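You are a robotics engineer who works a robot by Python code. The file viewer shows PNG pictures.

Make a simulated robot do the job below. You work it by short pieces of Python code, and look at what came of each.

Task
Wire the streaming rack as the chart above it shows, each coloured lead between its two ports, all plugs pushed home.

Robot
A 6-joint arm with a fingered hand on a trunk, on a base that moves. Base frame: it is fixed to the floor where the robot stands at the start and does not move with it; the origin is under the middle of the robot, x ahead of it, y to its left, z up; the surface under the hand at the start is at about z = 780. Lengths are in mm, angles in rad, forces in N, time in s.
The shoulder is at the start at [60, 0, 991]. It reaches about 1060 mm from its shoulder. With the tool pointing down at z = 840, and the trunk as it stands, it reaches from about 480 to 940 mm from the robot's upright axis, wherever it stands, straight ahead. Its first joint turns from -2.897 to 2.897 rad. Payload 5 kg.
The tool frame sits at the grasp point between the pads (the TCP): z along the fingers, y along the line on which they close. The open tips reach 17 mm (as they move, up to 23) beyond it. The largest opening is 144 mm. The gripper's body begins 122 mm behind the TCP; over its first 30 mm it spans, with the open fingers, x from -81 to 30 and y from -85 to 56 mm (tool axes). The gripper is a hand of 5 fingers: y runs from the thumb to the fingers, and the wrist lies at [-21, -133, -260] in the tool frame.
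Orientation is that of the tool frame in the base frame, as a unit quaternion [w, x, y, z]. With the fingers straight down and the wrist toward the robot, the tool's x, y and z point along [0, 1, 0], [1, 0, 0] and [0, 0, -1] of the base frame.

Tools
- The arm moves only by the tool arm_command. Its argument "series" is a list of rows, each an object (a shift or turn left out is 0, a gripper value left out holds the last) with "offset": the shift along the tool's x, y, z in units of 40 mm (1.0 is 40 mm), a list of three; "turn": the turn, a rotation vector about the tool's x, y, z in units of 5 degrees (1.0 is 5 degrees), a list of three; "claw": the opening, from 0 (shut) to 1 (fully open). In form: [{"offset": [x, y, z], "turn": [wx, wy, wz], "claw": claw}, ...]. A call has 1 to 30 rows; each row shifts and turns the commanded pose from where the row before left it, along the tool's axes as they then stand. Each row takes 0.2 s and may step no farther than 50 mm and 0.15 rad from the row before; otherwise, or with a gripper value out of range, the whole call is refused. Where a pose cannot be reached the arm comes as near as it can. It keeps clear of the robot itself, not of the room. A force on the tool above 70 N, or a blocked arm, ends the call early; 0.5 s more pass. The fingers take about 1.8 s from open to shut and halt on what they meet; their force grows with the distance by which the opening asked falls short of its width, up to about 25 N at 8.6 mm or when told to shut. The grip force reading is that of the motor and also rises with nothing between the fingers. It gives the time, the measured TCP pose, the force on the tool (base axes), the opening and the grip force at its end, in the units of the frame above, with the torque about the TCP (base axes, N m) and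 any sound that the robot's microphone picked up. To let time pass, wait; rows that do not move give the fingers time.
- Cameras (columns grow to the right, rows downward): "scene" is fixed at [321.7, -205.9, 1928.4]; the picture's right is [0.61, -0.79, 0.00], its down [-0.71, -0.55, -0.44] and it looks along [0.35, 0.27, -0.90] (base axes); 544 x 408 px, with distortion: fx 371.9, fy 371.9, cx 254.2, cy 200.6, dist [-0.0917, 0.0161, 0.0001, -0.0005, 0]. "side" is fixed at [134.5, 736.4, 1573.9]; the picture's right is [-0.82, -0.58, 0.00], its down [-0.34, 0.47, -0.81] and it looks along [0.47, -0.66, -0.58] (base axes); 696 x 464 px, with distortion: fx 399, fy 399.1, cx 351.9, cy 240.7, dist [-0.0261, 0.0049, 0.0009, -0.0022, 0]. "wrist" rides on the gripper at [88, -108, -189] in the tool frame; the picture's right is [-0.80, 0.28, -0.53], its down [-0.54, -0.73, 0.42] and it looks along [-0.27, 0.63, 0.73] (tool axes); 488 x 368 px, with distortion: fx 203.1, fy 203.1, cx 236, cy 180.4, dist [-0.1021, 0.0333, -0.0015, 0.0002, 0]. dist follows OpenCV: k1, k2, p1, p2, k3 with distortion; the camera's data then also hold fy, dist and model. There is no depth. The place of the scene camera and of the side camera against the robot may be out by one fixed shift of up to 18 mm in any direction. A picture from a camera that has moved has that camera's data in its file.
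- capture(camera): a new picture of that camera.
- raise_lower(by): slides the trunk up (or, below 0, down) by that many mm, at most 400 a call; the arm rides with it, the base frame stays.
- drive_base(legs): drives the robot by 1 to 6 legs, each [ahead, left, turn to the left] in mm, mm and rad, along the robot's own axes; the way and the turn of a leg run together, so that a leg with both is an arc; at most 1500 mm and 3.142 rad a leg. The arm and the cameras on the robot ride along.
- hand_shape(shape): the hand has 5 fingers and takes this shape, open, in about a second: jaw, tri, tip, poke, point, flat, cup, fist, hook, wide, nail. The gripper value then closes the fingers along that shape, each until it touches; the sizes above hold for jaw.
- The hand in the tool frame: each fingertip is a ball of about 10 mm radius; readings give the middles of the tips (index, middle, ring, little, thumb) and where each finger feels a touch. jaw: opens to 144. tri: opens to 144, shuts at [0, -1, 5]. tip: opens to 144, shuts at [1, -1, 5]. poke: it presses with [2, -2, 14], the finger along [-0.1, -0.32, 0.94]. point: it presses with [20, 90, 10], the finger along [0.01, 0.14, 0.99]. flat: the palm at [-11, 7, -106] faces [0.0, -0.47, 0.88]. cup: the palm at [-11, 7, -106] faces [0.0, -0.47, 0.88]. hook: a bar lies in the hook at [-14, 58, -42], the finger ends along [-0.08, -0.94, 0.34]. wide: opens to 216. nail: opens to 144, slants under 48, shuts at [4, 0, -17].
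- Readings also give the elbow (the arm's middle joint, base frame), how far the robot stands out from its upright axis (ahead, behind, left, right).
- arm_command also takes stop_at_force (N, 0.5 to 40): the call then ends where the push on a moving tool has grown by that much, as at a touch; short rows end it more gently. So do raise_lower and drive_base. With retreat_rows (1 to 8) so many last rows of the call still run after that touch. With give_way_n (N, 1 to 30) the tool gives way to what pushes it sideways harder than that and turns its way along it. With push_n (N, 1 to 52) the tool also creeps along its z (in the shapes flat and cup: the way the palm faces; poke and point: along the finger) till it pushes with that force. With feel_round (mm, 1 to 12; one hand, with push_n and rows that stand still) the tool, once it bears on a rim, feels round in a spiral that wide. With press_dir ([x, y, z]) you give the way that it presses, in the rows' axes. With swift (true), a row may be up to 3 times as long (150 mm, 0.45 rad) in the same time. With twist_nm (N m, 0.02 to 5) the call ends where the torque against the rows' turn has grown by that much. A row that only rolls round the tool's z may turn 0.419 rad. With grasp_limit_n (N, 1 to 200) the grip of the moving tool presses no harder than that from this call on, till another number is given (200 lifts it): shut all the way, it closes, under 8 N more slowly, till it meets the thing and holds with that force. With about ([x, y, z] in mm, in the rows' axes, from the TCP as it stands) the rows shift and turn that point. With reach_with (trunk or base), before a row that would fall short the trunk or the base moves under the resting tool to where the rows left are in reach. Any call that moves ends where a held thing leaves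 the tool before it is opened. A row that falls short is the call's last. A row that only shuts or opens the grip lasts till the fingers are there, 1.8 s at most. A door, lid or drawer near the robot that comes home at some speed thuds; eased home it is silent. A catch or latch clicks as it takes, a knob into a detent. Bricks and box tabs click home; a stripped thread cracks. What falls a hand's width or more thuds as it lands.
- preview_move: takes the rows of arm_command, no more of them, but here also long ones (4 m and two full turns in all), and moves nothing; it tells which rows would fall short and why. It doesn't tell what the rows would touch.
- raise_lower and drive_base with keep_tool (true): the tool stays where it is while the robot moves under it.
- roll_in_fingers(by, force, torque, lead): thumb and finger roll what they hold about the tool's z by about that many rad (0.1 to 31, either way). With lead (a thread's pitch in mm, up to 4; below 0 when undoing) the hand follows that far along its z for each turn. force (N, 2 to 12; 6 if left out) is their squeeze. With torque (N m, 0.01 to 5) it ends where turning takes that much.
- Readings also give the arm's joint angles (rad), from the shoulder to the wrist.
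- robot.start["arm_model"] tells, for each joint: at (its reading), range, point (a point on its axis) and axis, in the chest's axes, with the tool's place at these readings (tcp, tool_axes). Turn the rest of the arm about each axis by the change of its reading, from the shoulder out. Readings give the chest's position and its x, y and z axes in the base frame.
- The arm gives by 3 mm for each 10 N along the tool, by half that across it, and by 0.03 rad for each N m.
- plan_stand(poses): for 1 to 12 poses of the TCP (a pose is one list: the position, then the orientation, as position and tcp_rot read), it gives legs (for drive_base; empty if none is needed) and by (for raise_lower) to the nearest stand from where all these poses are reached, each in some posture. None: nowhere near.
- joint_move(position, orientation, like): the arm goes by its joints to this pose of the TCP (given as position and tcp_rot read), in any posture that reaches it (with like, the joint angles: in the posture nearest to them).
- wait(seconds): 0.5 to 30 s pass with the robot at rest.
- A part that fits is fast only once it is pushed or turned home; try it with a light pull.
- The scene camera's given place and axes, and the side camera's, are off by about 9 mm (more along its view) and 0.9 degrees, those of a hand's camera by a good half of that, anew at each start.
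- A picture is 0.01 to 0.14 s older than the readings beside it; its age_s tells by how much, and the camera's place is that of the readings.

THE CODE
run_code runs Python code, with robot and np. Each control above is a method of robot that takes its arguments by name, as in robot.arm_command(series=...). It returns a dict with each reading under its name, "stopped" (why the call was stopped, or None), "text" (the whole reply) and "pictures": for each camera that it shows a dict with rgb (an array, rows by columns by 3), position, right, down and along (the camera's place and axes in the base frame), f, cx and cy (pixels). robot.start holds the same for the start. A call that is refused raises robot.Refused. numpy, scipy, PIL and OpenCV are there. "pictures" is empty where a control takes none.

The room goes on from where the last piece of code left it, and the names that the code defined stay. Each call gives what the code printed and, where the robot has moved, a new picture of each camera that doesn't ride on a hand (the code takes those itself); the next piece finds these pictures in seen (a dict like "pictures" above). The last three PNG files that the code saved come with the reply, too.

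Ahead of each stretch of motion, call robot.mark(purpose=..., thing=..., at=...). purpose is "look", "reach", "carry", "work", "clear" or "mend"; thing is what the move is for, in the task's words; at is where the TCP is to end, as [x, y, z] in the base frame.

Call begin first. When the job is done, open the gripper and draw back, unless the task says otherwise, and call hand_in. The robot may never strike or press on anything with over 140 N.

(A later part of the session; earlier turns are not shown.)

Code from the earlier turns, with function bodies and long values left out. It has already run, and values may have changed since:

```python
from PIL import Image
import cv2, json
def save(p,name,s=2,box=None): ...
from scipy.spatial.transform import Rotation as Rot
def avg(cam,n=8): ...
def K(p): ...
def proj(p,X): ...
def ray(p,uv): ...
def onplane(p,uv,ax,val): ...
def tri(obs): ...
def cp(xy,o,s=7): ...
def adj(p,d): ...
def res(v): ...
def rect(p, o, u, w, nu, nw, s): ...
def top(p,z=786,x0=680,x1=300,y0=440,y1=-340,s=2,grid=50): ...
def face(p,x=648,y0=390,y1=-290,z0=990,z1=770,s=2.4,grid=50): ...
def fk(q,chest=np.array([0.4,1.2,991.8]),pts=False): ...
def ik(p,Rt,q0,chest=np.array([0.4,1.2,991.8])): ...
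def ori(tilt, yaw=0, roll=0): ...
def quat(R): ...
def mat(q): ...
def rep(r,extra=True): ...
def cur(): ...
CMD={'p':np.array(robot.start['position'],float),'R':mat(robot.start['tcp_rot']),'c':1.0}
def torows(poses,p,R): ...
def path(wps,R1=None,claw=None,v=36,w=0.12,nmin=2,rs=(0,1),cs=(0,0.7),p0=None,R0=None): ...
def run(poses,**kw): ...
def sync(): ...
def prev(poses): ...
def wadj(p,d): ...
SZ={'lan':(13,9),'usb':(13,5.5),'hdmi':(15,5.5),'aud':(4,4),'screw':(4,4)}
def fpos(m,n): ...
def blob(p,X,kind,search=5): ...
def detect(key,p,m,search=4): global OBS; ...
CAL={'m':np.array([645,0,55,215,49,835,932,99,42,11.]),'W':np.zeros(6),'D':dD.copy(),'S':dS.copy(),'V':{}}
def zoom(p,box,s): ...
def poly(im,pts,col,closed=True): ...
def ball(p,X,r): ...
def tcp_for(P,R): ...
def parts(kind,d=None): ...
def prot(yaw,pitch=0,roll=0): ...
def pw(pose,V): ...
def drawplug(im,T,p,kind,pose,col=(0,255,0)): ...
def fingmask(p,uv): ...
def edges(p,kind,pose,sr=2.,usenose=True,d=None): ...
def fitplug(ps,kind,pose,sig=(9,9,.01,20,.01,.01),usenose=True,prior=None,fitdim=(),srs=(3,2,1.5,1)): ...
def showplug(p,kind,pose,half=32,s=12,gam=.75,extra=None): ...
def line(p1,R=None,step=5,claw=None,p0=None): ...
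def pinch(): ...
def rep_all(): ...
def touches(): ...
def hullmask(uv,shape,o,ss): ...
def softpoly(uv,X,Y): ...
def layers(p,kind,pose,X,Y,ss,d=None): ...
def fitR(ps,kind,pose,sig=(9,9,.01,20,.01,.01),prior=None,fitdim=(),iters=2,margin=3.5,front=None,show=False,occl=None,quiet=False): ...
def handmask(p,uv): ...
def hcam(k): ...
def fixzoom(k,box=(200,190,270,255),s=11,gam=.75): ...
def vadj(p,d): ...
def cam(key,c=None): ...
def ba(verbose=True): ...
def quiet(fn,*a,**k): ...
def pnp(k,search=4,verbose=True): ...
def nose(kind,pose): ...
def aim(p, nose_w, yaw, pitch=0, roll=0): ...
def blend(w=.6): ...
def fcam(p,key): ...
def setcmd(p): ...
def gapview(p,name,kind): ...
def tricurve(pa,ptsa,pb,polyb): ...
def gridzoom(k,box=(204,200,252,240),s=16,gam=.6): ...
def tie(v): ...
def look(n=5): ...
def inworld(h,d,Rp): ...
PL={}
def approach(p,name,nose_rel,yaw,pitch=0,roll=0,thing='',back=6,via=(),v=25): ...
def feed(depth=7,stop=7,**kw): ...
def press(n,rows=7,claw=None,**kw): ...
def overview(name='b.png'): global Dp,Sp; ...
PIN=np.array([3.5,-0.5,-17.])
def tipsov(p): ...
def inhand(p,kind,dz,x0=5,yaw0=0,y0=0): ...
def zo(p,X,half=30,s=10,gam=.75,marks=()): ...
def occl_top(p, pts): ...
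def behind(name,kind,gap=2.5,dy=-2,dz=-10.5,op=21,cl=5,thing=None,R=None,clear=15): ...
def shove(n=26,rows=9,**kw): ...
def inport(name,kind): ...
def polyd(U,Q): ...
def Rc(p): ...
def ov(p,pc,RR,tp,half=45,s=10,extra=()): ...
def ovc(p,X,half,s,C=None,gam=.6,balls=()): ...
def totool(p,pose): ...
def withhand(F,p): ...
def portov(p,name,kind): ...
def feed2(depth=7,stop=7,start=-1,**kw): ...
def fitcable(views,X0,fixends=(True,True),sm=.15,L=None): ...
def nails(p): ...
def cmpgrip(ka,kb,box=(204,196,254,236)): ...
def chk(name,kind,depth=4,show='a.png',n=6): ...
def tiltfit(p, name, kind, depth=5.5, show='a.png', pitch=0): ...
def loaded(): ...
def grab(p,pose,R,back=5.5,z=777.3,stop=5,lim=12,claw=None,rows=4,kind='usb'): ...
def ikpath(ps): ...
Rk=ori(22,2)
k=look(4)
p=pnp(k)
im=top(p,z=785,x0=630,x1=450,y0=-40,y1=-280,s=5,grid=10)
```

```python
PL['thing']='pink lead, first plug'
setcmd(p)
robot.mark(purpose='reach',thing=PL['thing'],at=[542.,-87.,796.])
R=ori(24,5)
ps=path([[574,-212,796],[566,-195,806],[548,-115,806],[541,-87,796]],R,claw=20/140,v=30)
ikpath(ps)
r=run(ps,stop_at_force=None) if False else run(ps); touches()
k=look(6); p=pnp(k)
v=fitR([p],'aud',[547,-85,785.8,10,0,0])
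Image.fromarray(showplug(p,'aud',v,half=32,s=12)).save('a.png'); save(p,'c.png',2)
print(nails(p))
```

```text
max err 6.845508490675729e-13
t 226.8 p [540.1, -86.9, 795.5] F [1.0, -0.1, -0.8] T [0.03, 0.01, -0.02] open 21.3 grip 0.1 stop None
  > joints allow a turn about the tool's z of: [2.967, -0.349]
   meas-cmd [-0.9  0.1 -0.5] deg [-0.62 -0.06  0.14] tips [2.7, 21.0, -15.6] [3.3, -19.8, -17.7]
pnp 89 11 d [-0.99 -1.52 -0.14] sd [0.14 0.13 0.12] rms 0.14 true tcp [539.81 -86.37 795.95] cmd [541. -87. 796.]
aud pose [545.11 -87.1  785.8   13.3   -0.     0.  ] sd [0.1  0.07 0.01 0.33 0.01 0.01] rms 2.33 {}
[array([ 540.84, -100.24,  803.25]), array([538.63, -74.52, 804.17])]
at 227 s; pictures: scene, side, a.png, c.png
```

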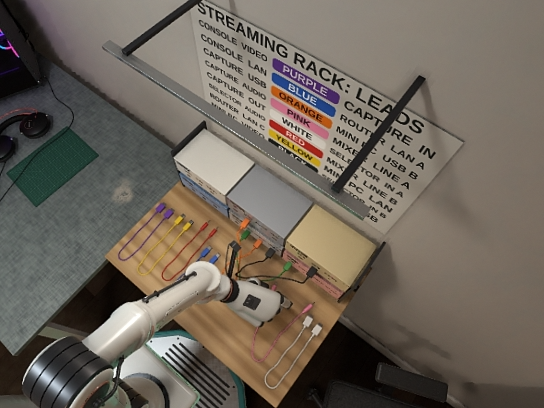

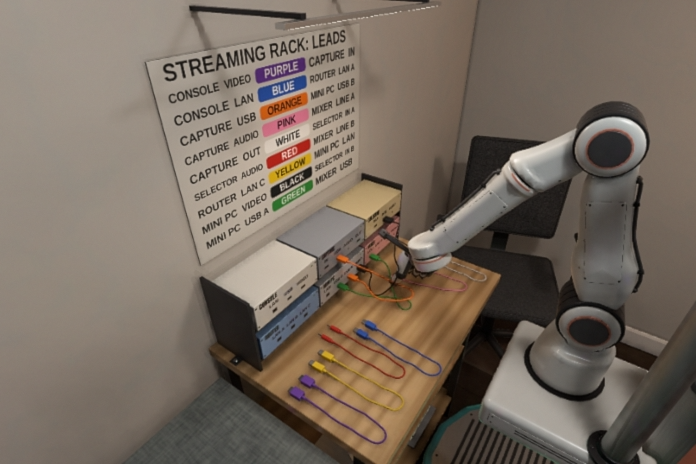

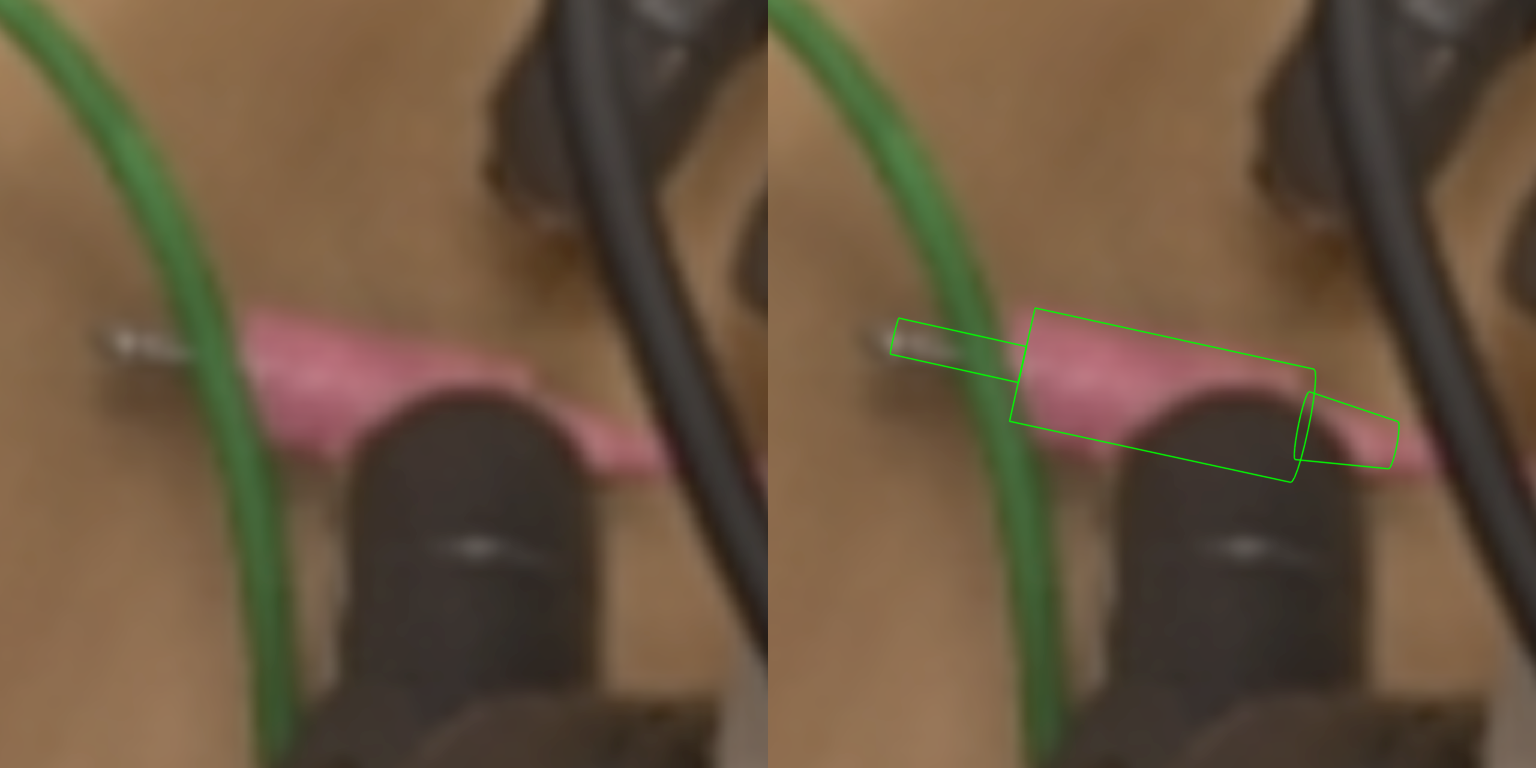

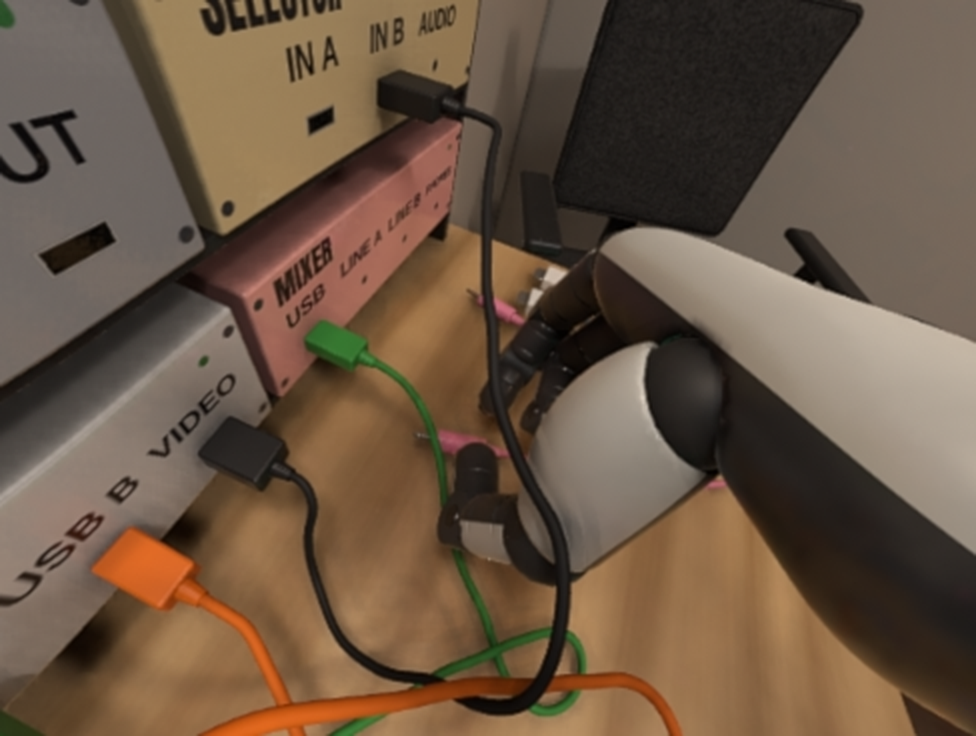

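```python
R=ori(24,8)
out=grab(p,[546.5,-86.8,785.8,13,0,0],R,back=6,z=777.3,stop=5,lim=12,claw=15/140,kind='aud')
if out: k,p,v=out; print(nails(p)); save(p,'c.png',2)
```

```text
t 228.5 p [542.2, -87.8, 777.0] F [0.4, -1.3, 0.8] T [0.0, -0.03, 0.02] open 15.2 grip 0.0 stop None
  > joints allow a turn about the tool's z of: [3.142, -0.349]
   meas-cmd [ 1.38  1.54 -0.3 ] deg [0.73 0.1  0.13] tips [3.8, 18.6, -15.3] [1.9, -19.5, -18.2]
t 230.4 p [542.4, -87.4, 777.0] F [-0.8, -0.4, 1.0] T [0.01, 0.03, -0.04] open 3.5 grip 5.8 stop None
  > mean force: [-0.15, -0.13, 0.82]
  > touch: [[1.1, 3.6, -8.9], -, -, -, [2.7, -7.2, -9.2]]
  > joints allow a turn about the tool's z of: [3.142, -0.349]
   meas-cmd [ 1.58  1.94 -0.3 ] deg [0.37 0.08 0.17] tips [4.9, 9.9, -15.1] [2.8, -14.8, -17.1]
touch world [[540.3, -91.4, 785.6], None, None, None, [540.1, -80.5, 786.6]]
pnp 90 10 d [-2.23 -0.49  0.29] sd [0.15 0.14 0.13] rms 0.11 true tcp [541.07 -89.15 777.08] cmd [540.82 -89.34 777.3 ]
aud pose [543.16 -86.75 785.8    2.19  -0.    -0.  ] sd [0.1  0.07 0.01 0.38 0.01 0.01] rms 2.82 {}
centre-tcp [2.09 2.4  8.72]
[array([543.47, -91.81, 784.62]), array([539.8 , -82.54, 784.77])]
at 230 s; pictures: scene, side, a.png, c.png
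```

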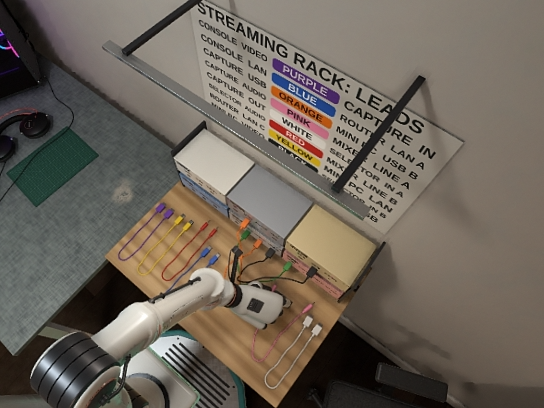

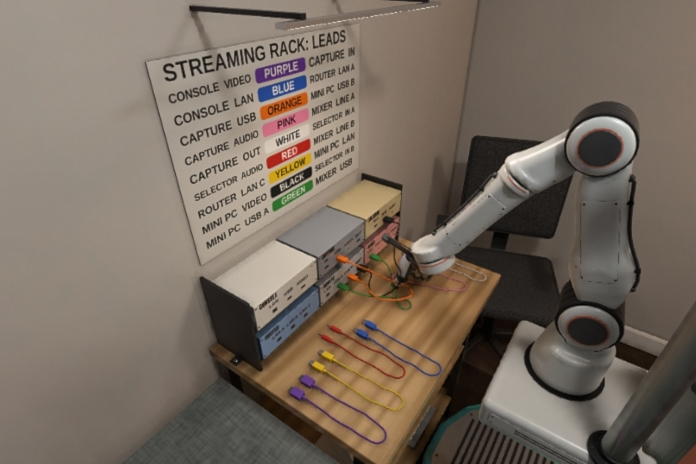

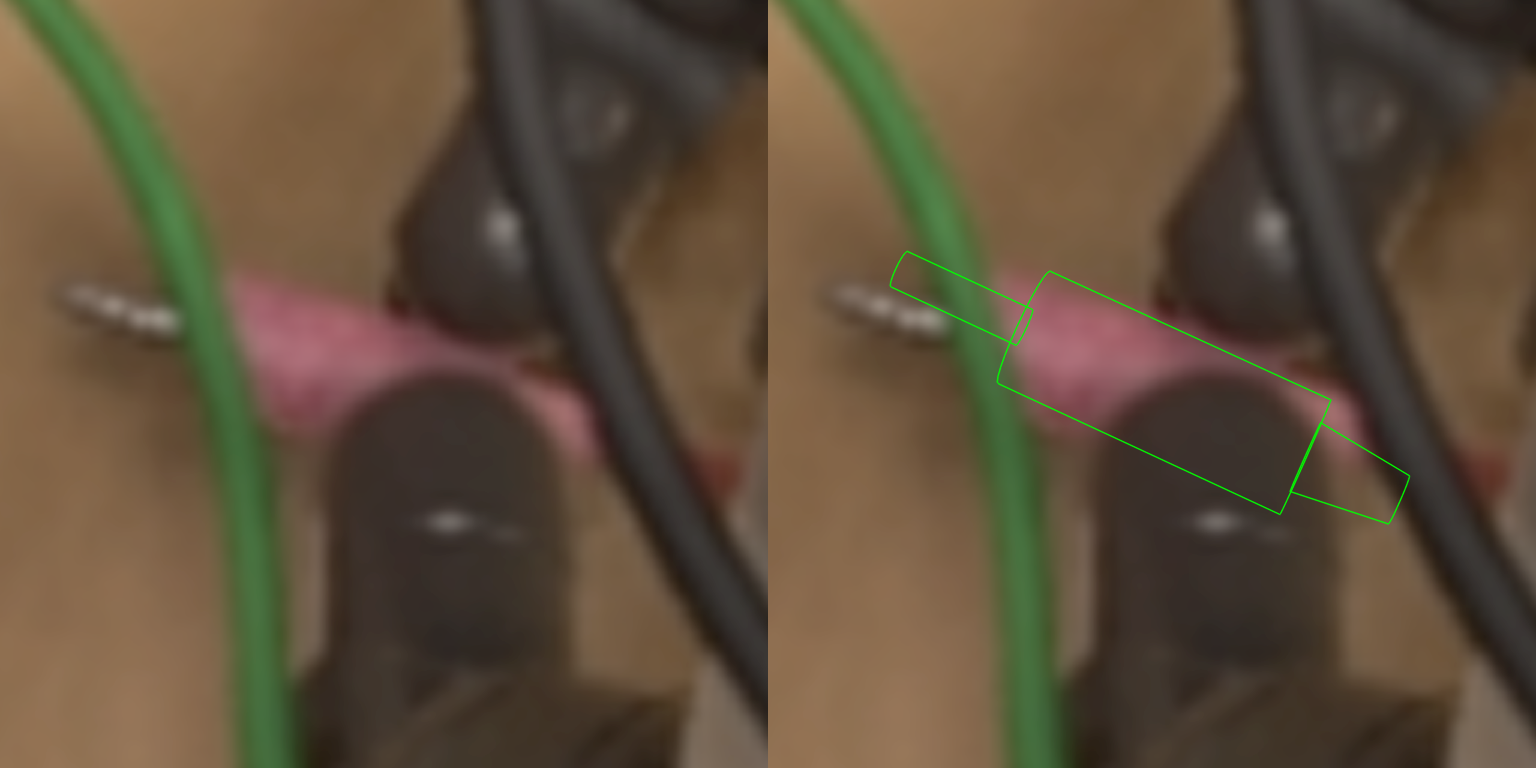

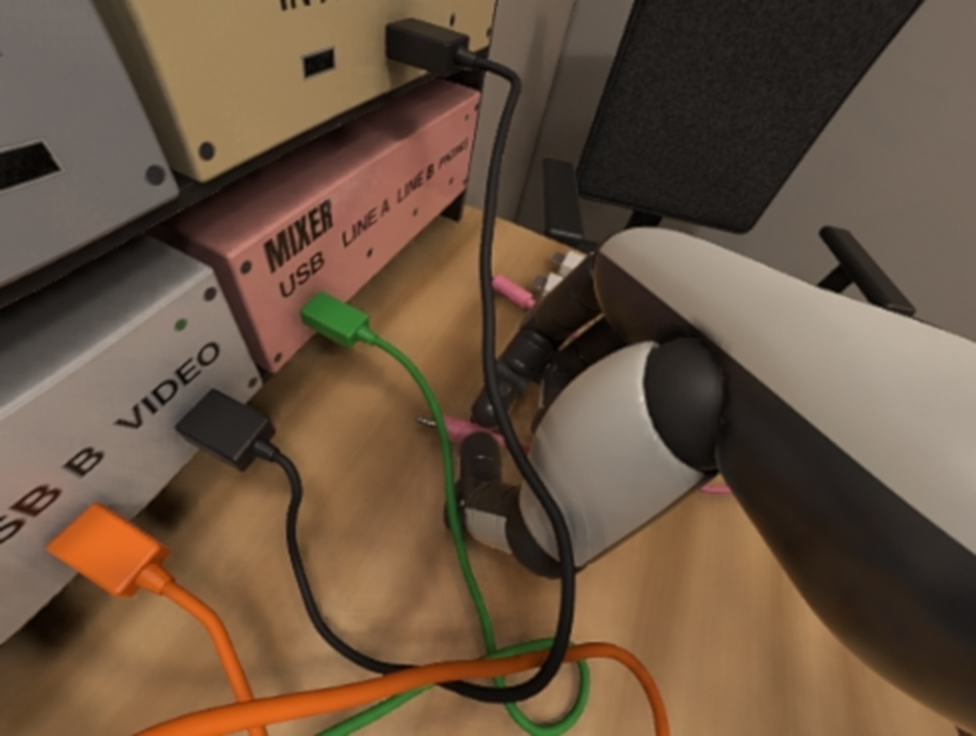

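```python
def hueocc(*hs,dil=2):
    def oc(p,pts):
        key=('occ',hs,dil)
        if key not in p:
            H=cv2.cvtColor(cv2.GaussianBlur(p['rgb'],(0,0),.6),cv2.COLOR_RGB2HSV).astype(int); m=np.zeros(H.shape[:2],bool)
            for h in hs:
                if h=='green': m|=(H[...,0]>30)&(H[...,0]<85)&(H[...,1]>60)
                if h=='black': m|=(H[...,2]<62)&(H[...,1]<90)
                if h=='orange': m|=(H[...,0]>5)&(H[...,0]<16)&(H[...,1]>190)
            p[key]=cv2.dilate(m.astype(np.uint8),np.ones((2*dil-1,2*dil-1),np.uint8))>0
        return p[key][np.clip(pts[:,1].astype(int),0,367),np.clip(pts[:,0].astype(int),0,487)]
    return oc
v=fitR([p],'aud',[547,-86.5,785.8,11,0,0],occl=hueocc('green'))
print(v[:3]-p['tcp'], nose('aud',v)-p['tcp'])
Image.fromarray(showplug(p,'aud',v,half=32,s=12)).save('a.png')
Rx=lambda a: Rot.from_euler('x',a,degrees=True).as_matrix()
Rw=Rx(15)@ori(24,-3)
setcmd(p)
ps=path([[541,-92,800],[552,-115,828],[584,-129.5,827]],Rw,v=25,rs=(0.15,0.9))
ikpath(ps); prev(ps)
```

```text
aud pose [547.55 -86.93 785.8   13.86   0.    -0.  ] sd [0.19 0.11 0.01 0.39 0.01 0.01] rms 0.80 {}
[6.48 2.22 8.72] [32.93  8.75  8.72]
max err 6.596681129932815e-12
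every row is in reach
fingertips at the last pose, as now bent (base frame): [[582.0, -144.0, 839.0], [541.0, -141.0, 895.0], [515.0, -135.0, 896.0], [497.0, -135.0, 897.0], [581.0, -119.0, 847.0]]
at 230 s; pictures: scene, side, a.png
```

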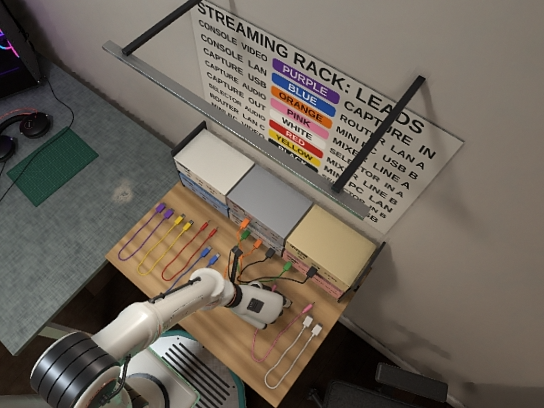

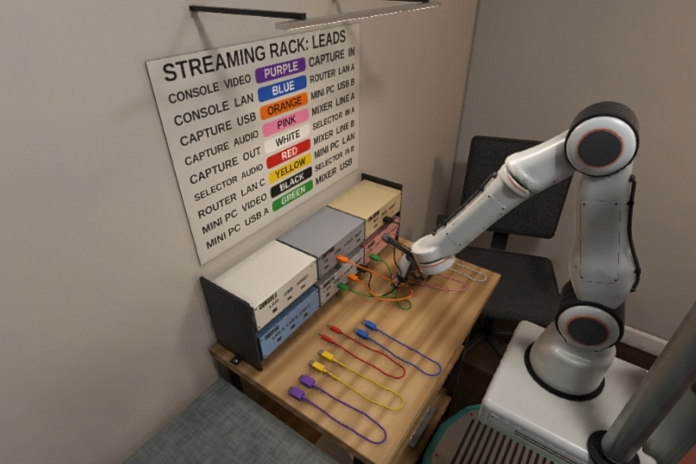

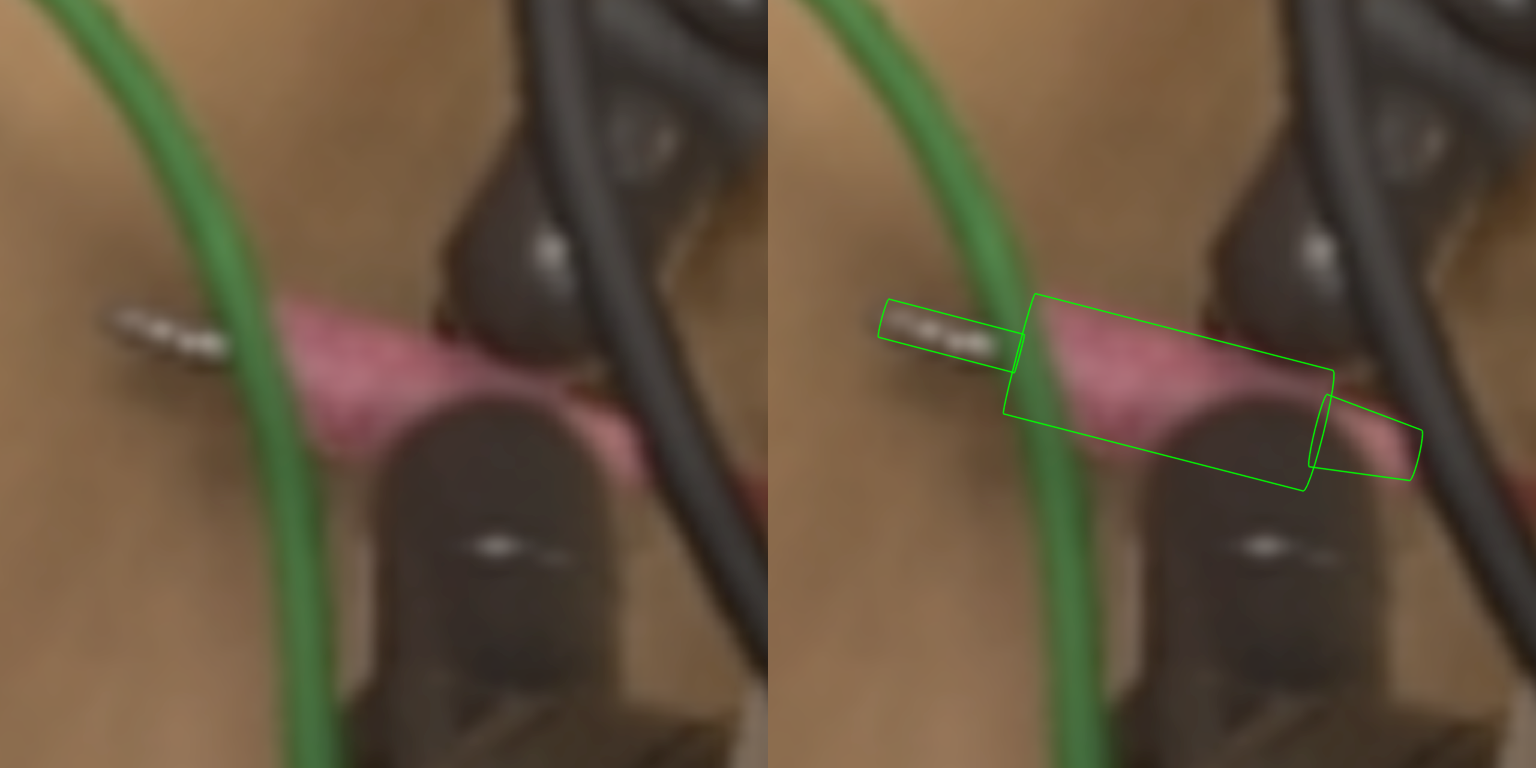

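```python
kg=k; pg=p; vg=v.copy()
def rel(p,v): return p['R'].T@(v[:3]-p['tcp']), p['R'].T@prot(*v[3:6])
def absn(p,rl):
    c=p['tcp']+p['R']@rl[0]; M=p['R']@rl[1]; e=Rot.from_matrix(M).as_euler('ZYX',degrees=True); return np.r_[c,e[0],-e[1],e[2]]
RL=rel(p,v)
Rw=Rx(15)@ori(24,-5.5)
nt=RL[0]+RL[1]@[27.25,0,0]; port=fpos(CAL['m'],'xA'); T0=port-Rw@nt; print(T0)
robot.mark(purpose='carry',thing='pink lead, first plug to mixer LINE A',at=[float(x) for x in T0])
ps=path([[541,-92,800],[552,-115,826],T0-[17,0,0]],Rw,v=25,rs=(0.15,0.9))
r=run(ps); touches()
k=look(6); p=pnp(k); v0=absn(p,RL); print('pred',v0)
cmpgrip(kg,k,box=(200,190,260,236))
v=fitR([p],'aud',v0,sig=(5,5,.3,10,15,.01),occl=hueocc('green')); print('nose-port',nose('aud',v)-port)
Image.fromarray(showplug(p,'aud',v,half=32,s=12,extra=portov(p,'xA','aud'))).save('a.png'); save(p,'b.png',2)
```

```text
[ 599.88 -128.55  826.48]
t 231.9 p [585.0, -128.0, 825.1] F [-0.7, -0.6, 0.3] T [0.02, 0.03, 0.0] open 2.4 grip 5.7 stop None
  > touch: [[1.9, 3.7, -8.7], -, -, -, [2.1, -6.6, -8.9]]
  > joints allow a turn about the tool's z of: [2.967, -0.524]
   meas-cmd [ 2.12  0.55 -1.38] deg [-0.06  0.1  -0.04] tips [4.9, 9.9, -15.1] [4.1, -14.3, -17.0]
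touch world [[582.9, -133.6, 832.6], None, None, None, [584.0, -123.8, 835.5]]
pnp 91 6 d [-1.43  0.14 -0.5 ] sd [0.11 0.1  0.14] rms 0.17 true tcp [ 583.02 -129.62  825.55] cmd [ 582.88 -128.55  826.48]
pred [ 589.85 -131.16  834.15    0.34    0.     14.37]
aud pose [ 589.78 -131.42  834.36   -0.46   -3.26   14.37] sd [0.13 0.15 0.39 0.65 2.08 0.01] rms 0.67 {}
nose-port [-16.97  -1.64  -2.27]
at 232 s; pictures: scene, side, c.png, a.png, b.png
```

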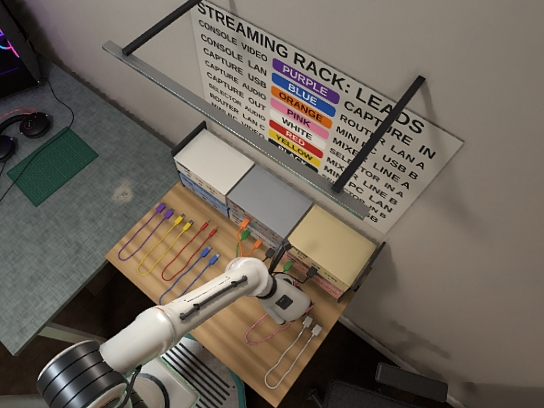

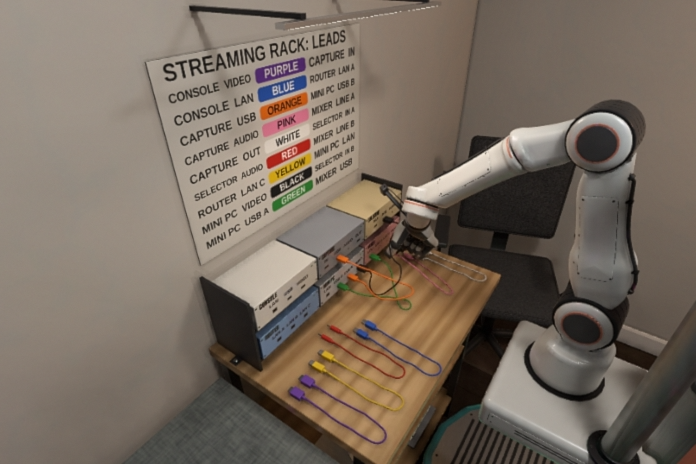

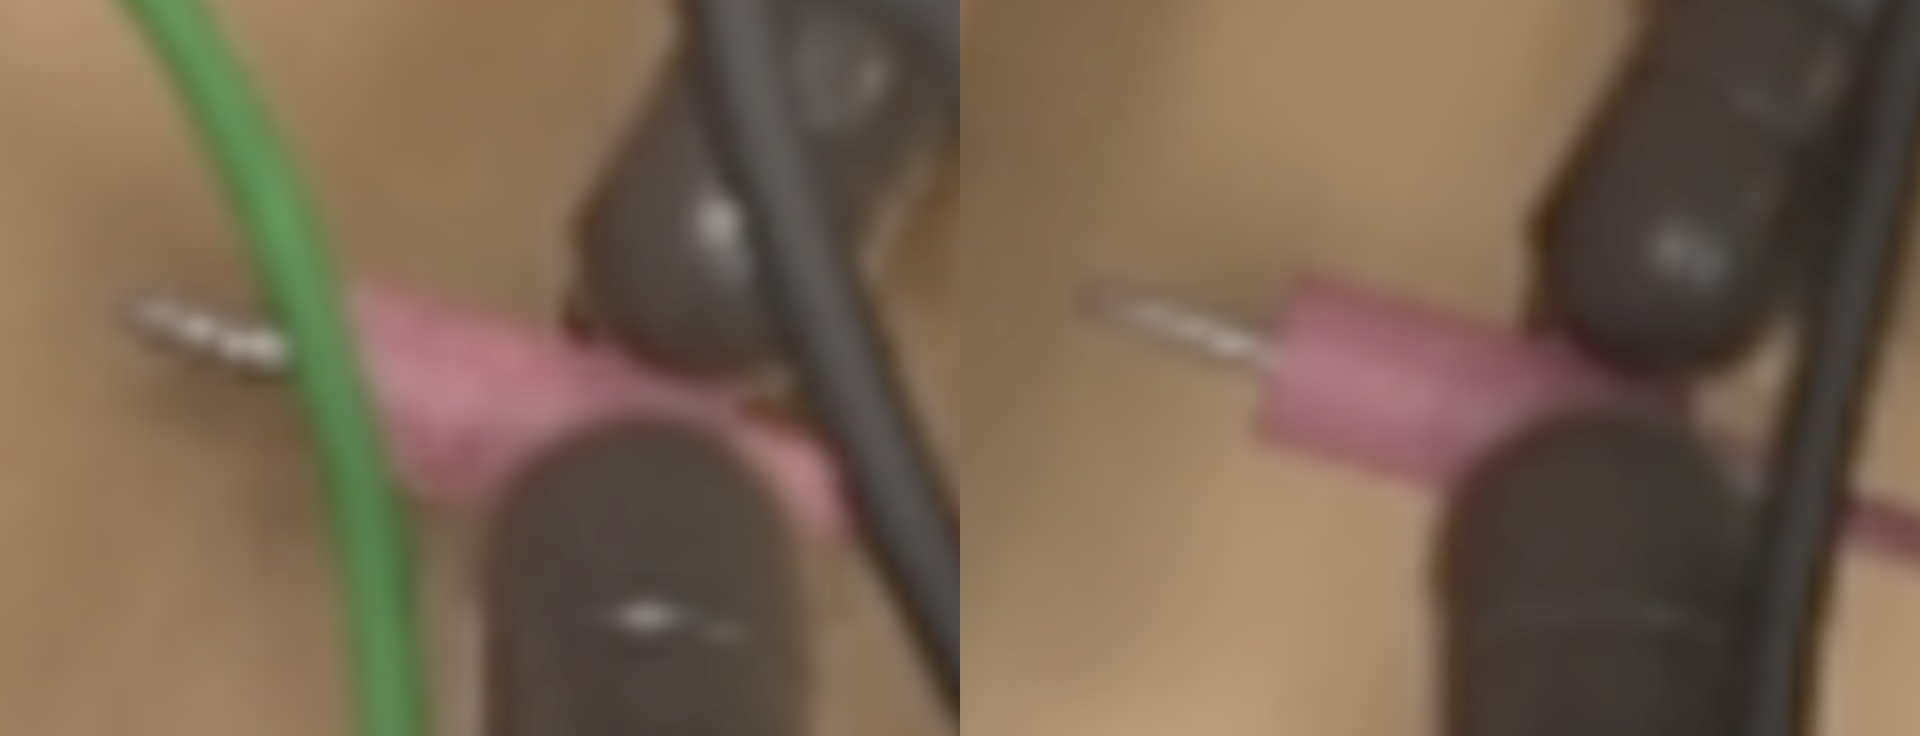

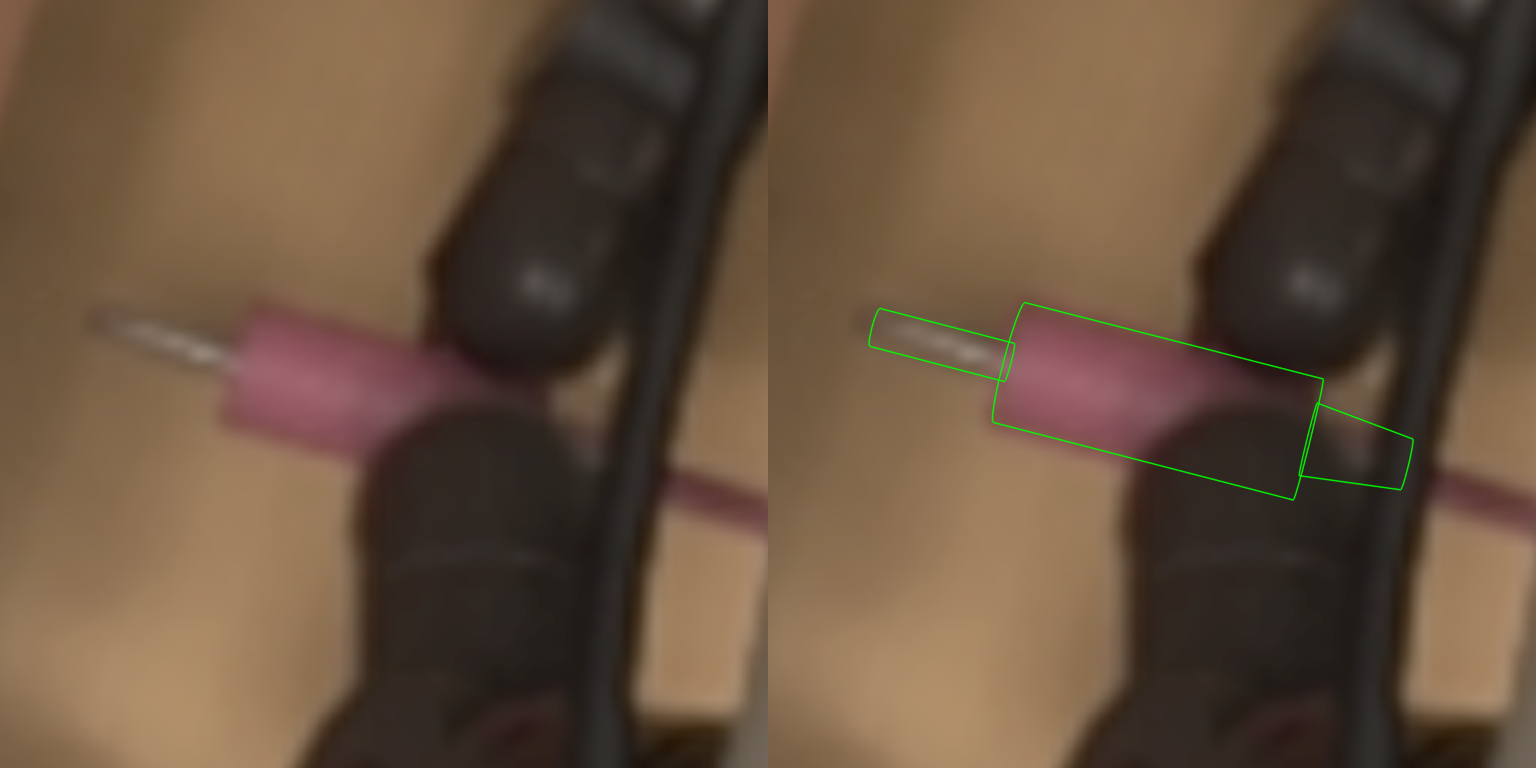

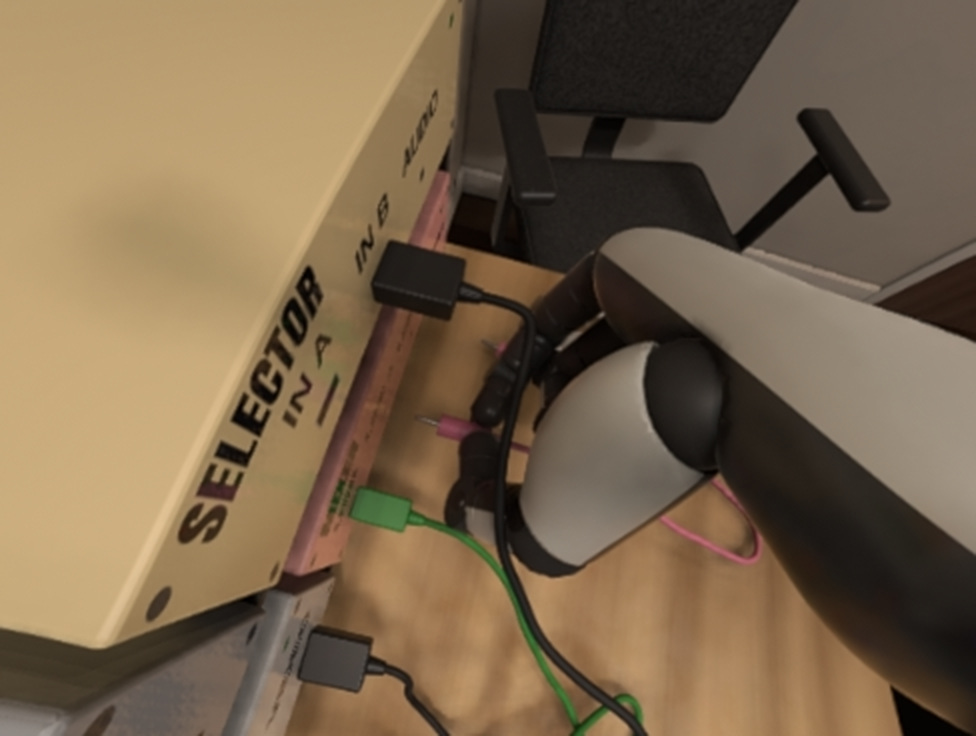

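```python
Dp=withhand(fcam(avg('side',12),'D'),p); Sp=withhand(fcam(avg('scene',8),'S'),p)
print(SZ)
ims=[]
for F in (Dp,Sp):
    ims.append(showplug(F,'aud',v0,half=14,s=28,extra=portov(F,'xA','aud')))
Image.fromarray(np.vstack(ims)).save('a.png')
Image.fromarray(showplug(p,'aud',v0,half=44,s=9,gam=.6,extra=portov(p,'xA','aud'))).save('b.png')
```

```text
{'lan': (13, 9), 'usb': (13, 5.5), 'hdmi': (15, 5.5), 'aud': (4, 4), 'screw': (4, 4)}
at 232 s; pictures: a.png, b.png
```

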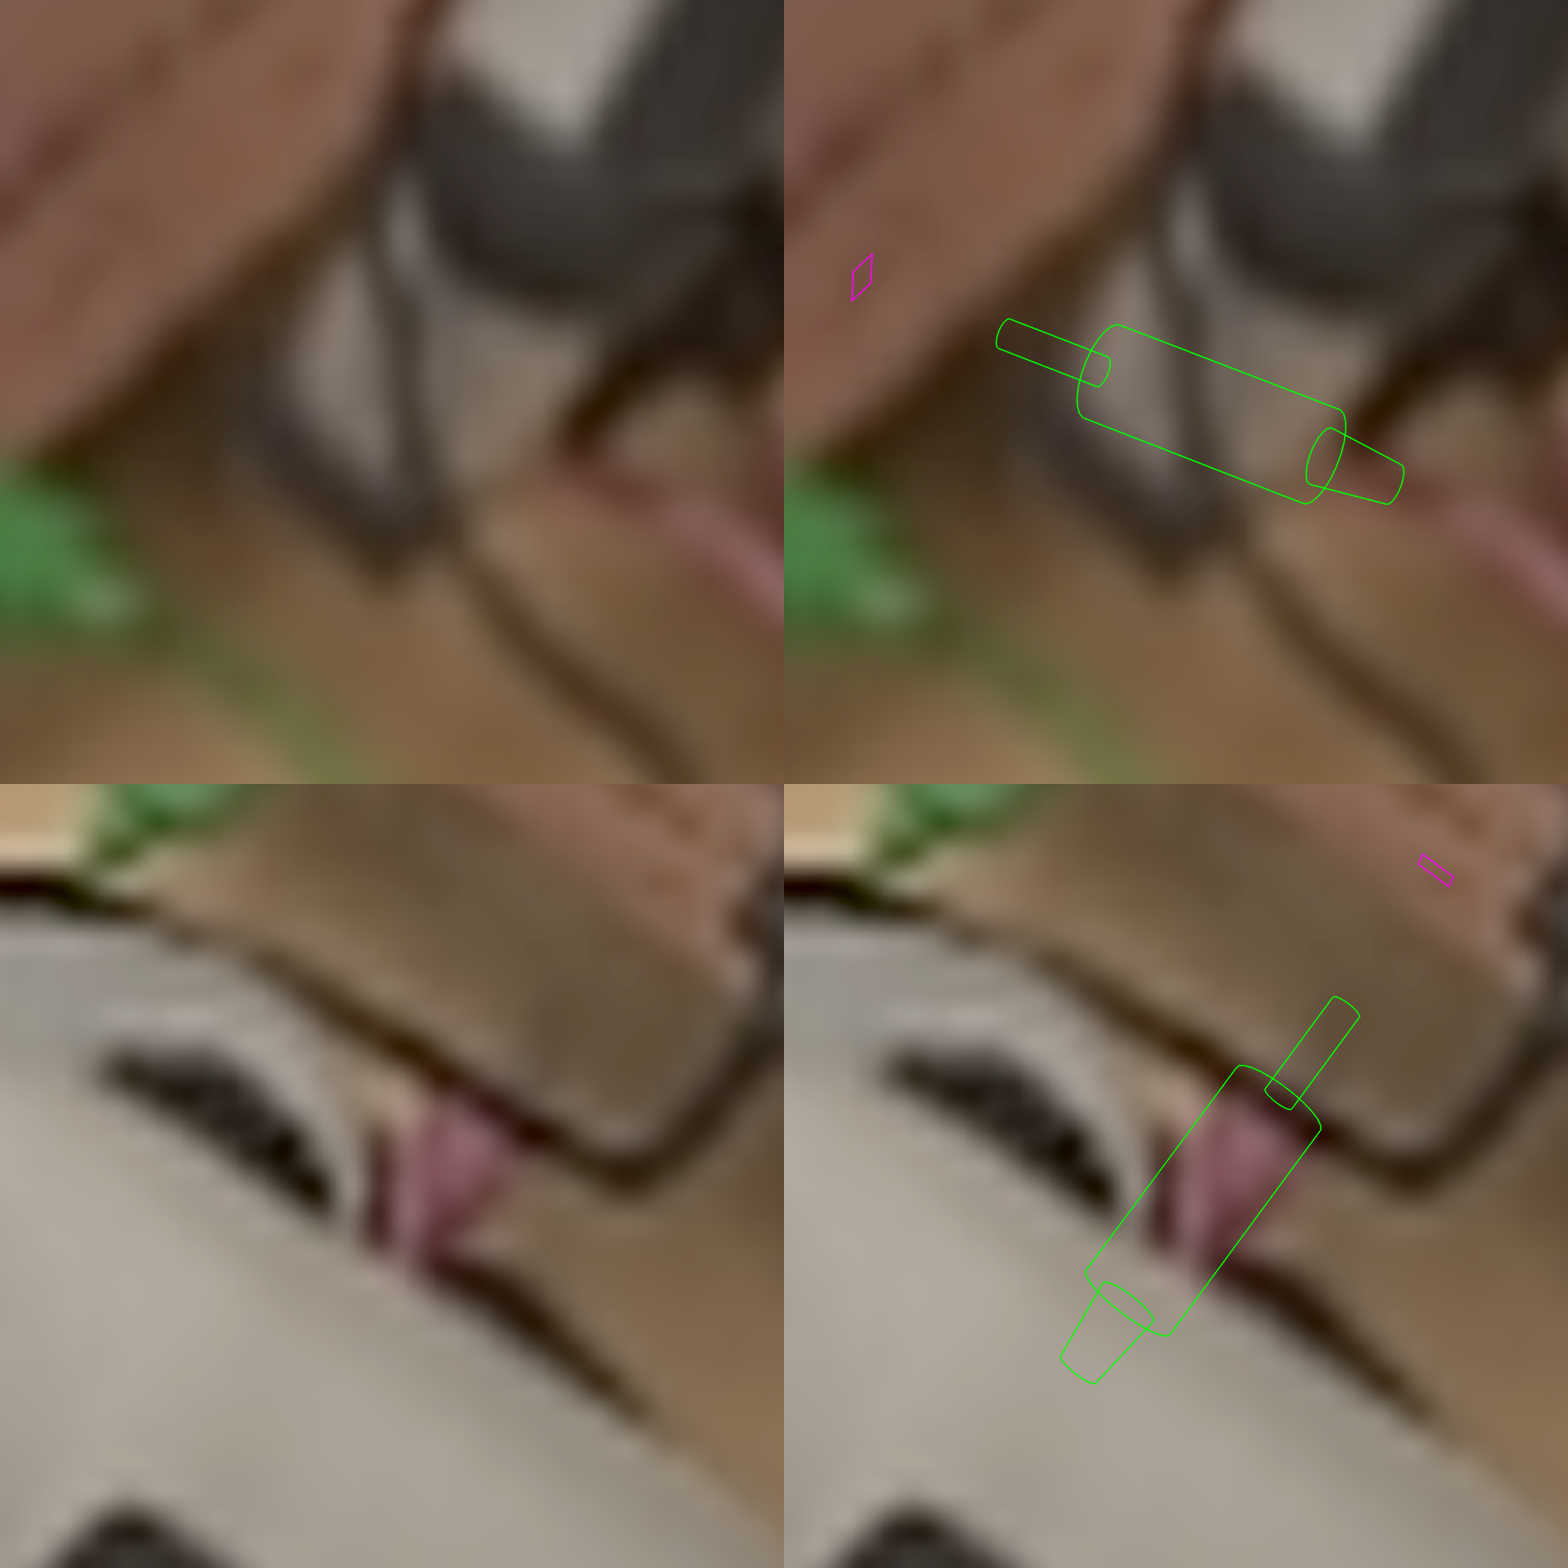

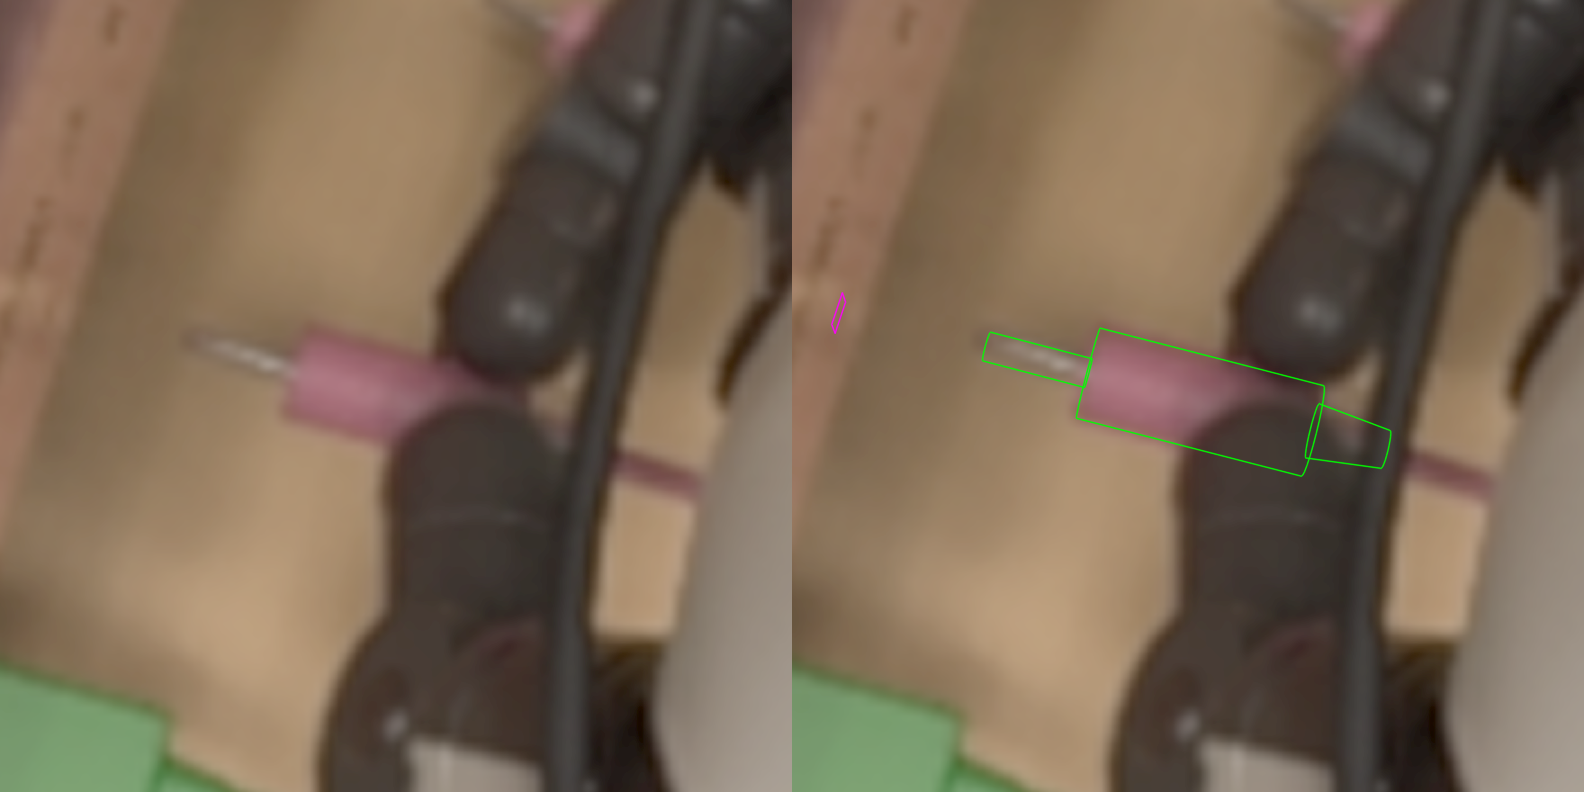

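```python
approach(p,'xA',np.array([617.3,-131.3,834.6])-p['tcp'],yaw=0,thing='pink lead, first plug into mixer LINE A',back=4,v=15)
r=feed2(depth=9,stop=5)
k=look(6); p=pnp(k); v0=absn(p,RL); print('pred nose-port',nose('aud',v0)-port)
Image.fromarray(showplug(p,'aud',v0,half=32,s=12,gam=.6,extra=portov(p,'xA','aud'))).save('a.png'); save(p,'b.png',2)
```

```text
t 232.9 p [596.4, -127.6, 825.8] F [-0.7, -0.7, -1.0] T [-0.01, -0.03, 0.02] open 1.8 grip 5.6 stop None
  > touch: [[1.0, 4.5, -8.6], -, -, -, [1.9, -7.2, -9.1]]
  > joints allow a turn about the tool's z of: [2.967, -0.524]
   meas-cmd [ 0.72  0.56 -0.24] deg [ 0.11  0.03 -0.34] tips [4.9, 9.9, -15.1] [3.0, -14.9, -16.6]
off [-3.28  0.56 -0.24]
t 234.6 p [609.1, -127.7, 826.6] F [-2.9, 0.4, 0.2] T [0.0, -0.04, 0.01] open 1.8 grip 12.2 stop None
  > touch: [[0.3, 3.5, -7.9], -, -, -, [2.1, -6.2, -7.7]]
  > joints allow a turn about the tool's z of: [2.793, -0.524]
   meas-cmd [0.42 0.46 0.56] deg [-0.03  0.03 -0.25] tips [4.9, 9.9, -15.1] [2.8, -13.7, -16.7]
touch world [[605.8, -132.7, 832.9], None, None, None, [608.5, -123.6, 835.8]]
depth [9.42 0.46 0.56]
pnp: too few 1
pred nose-port [7.15 0.17 0.82]
at 235 s; pictures: scene, side, a.png, b.png
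```

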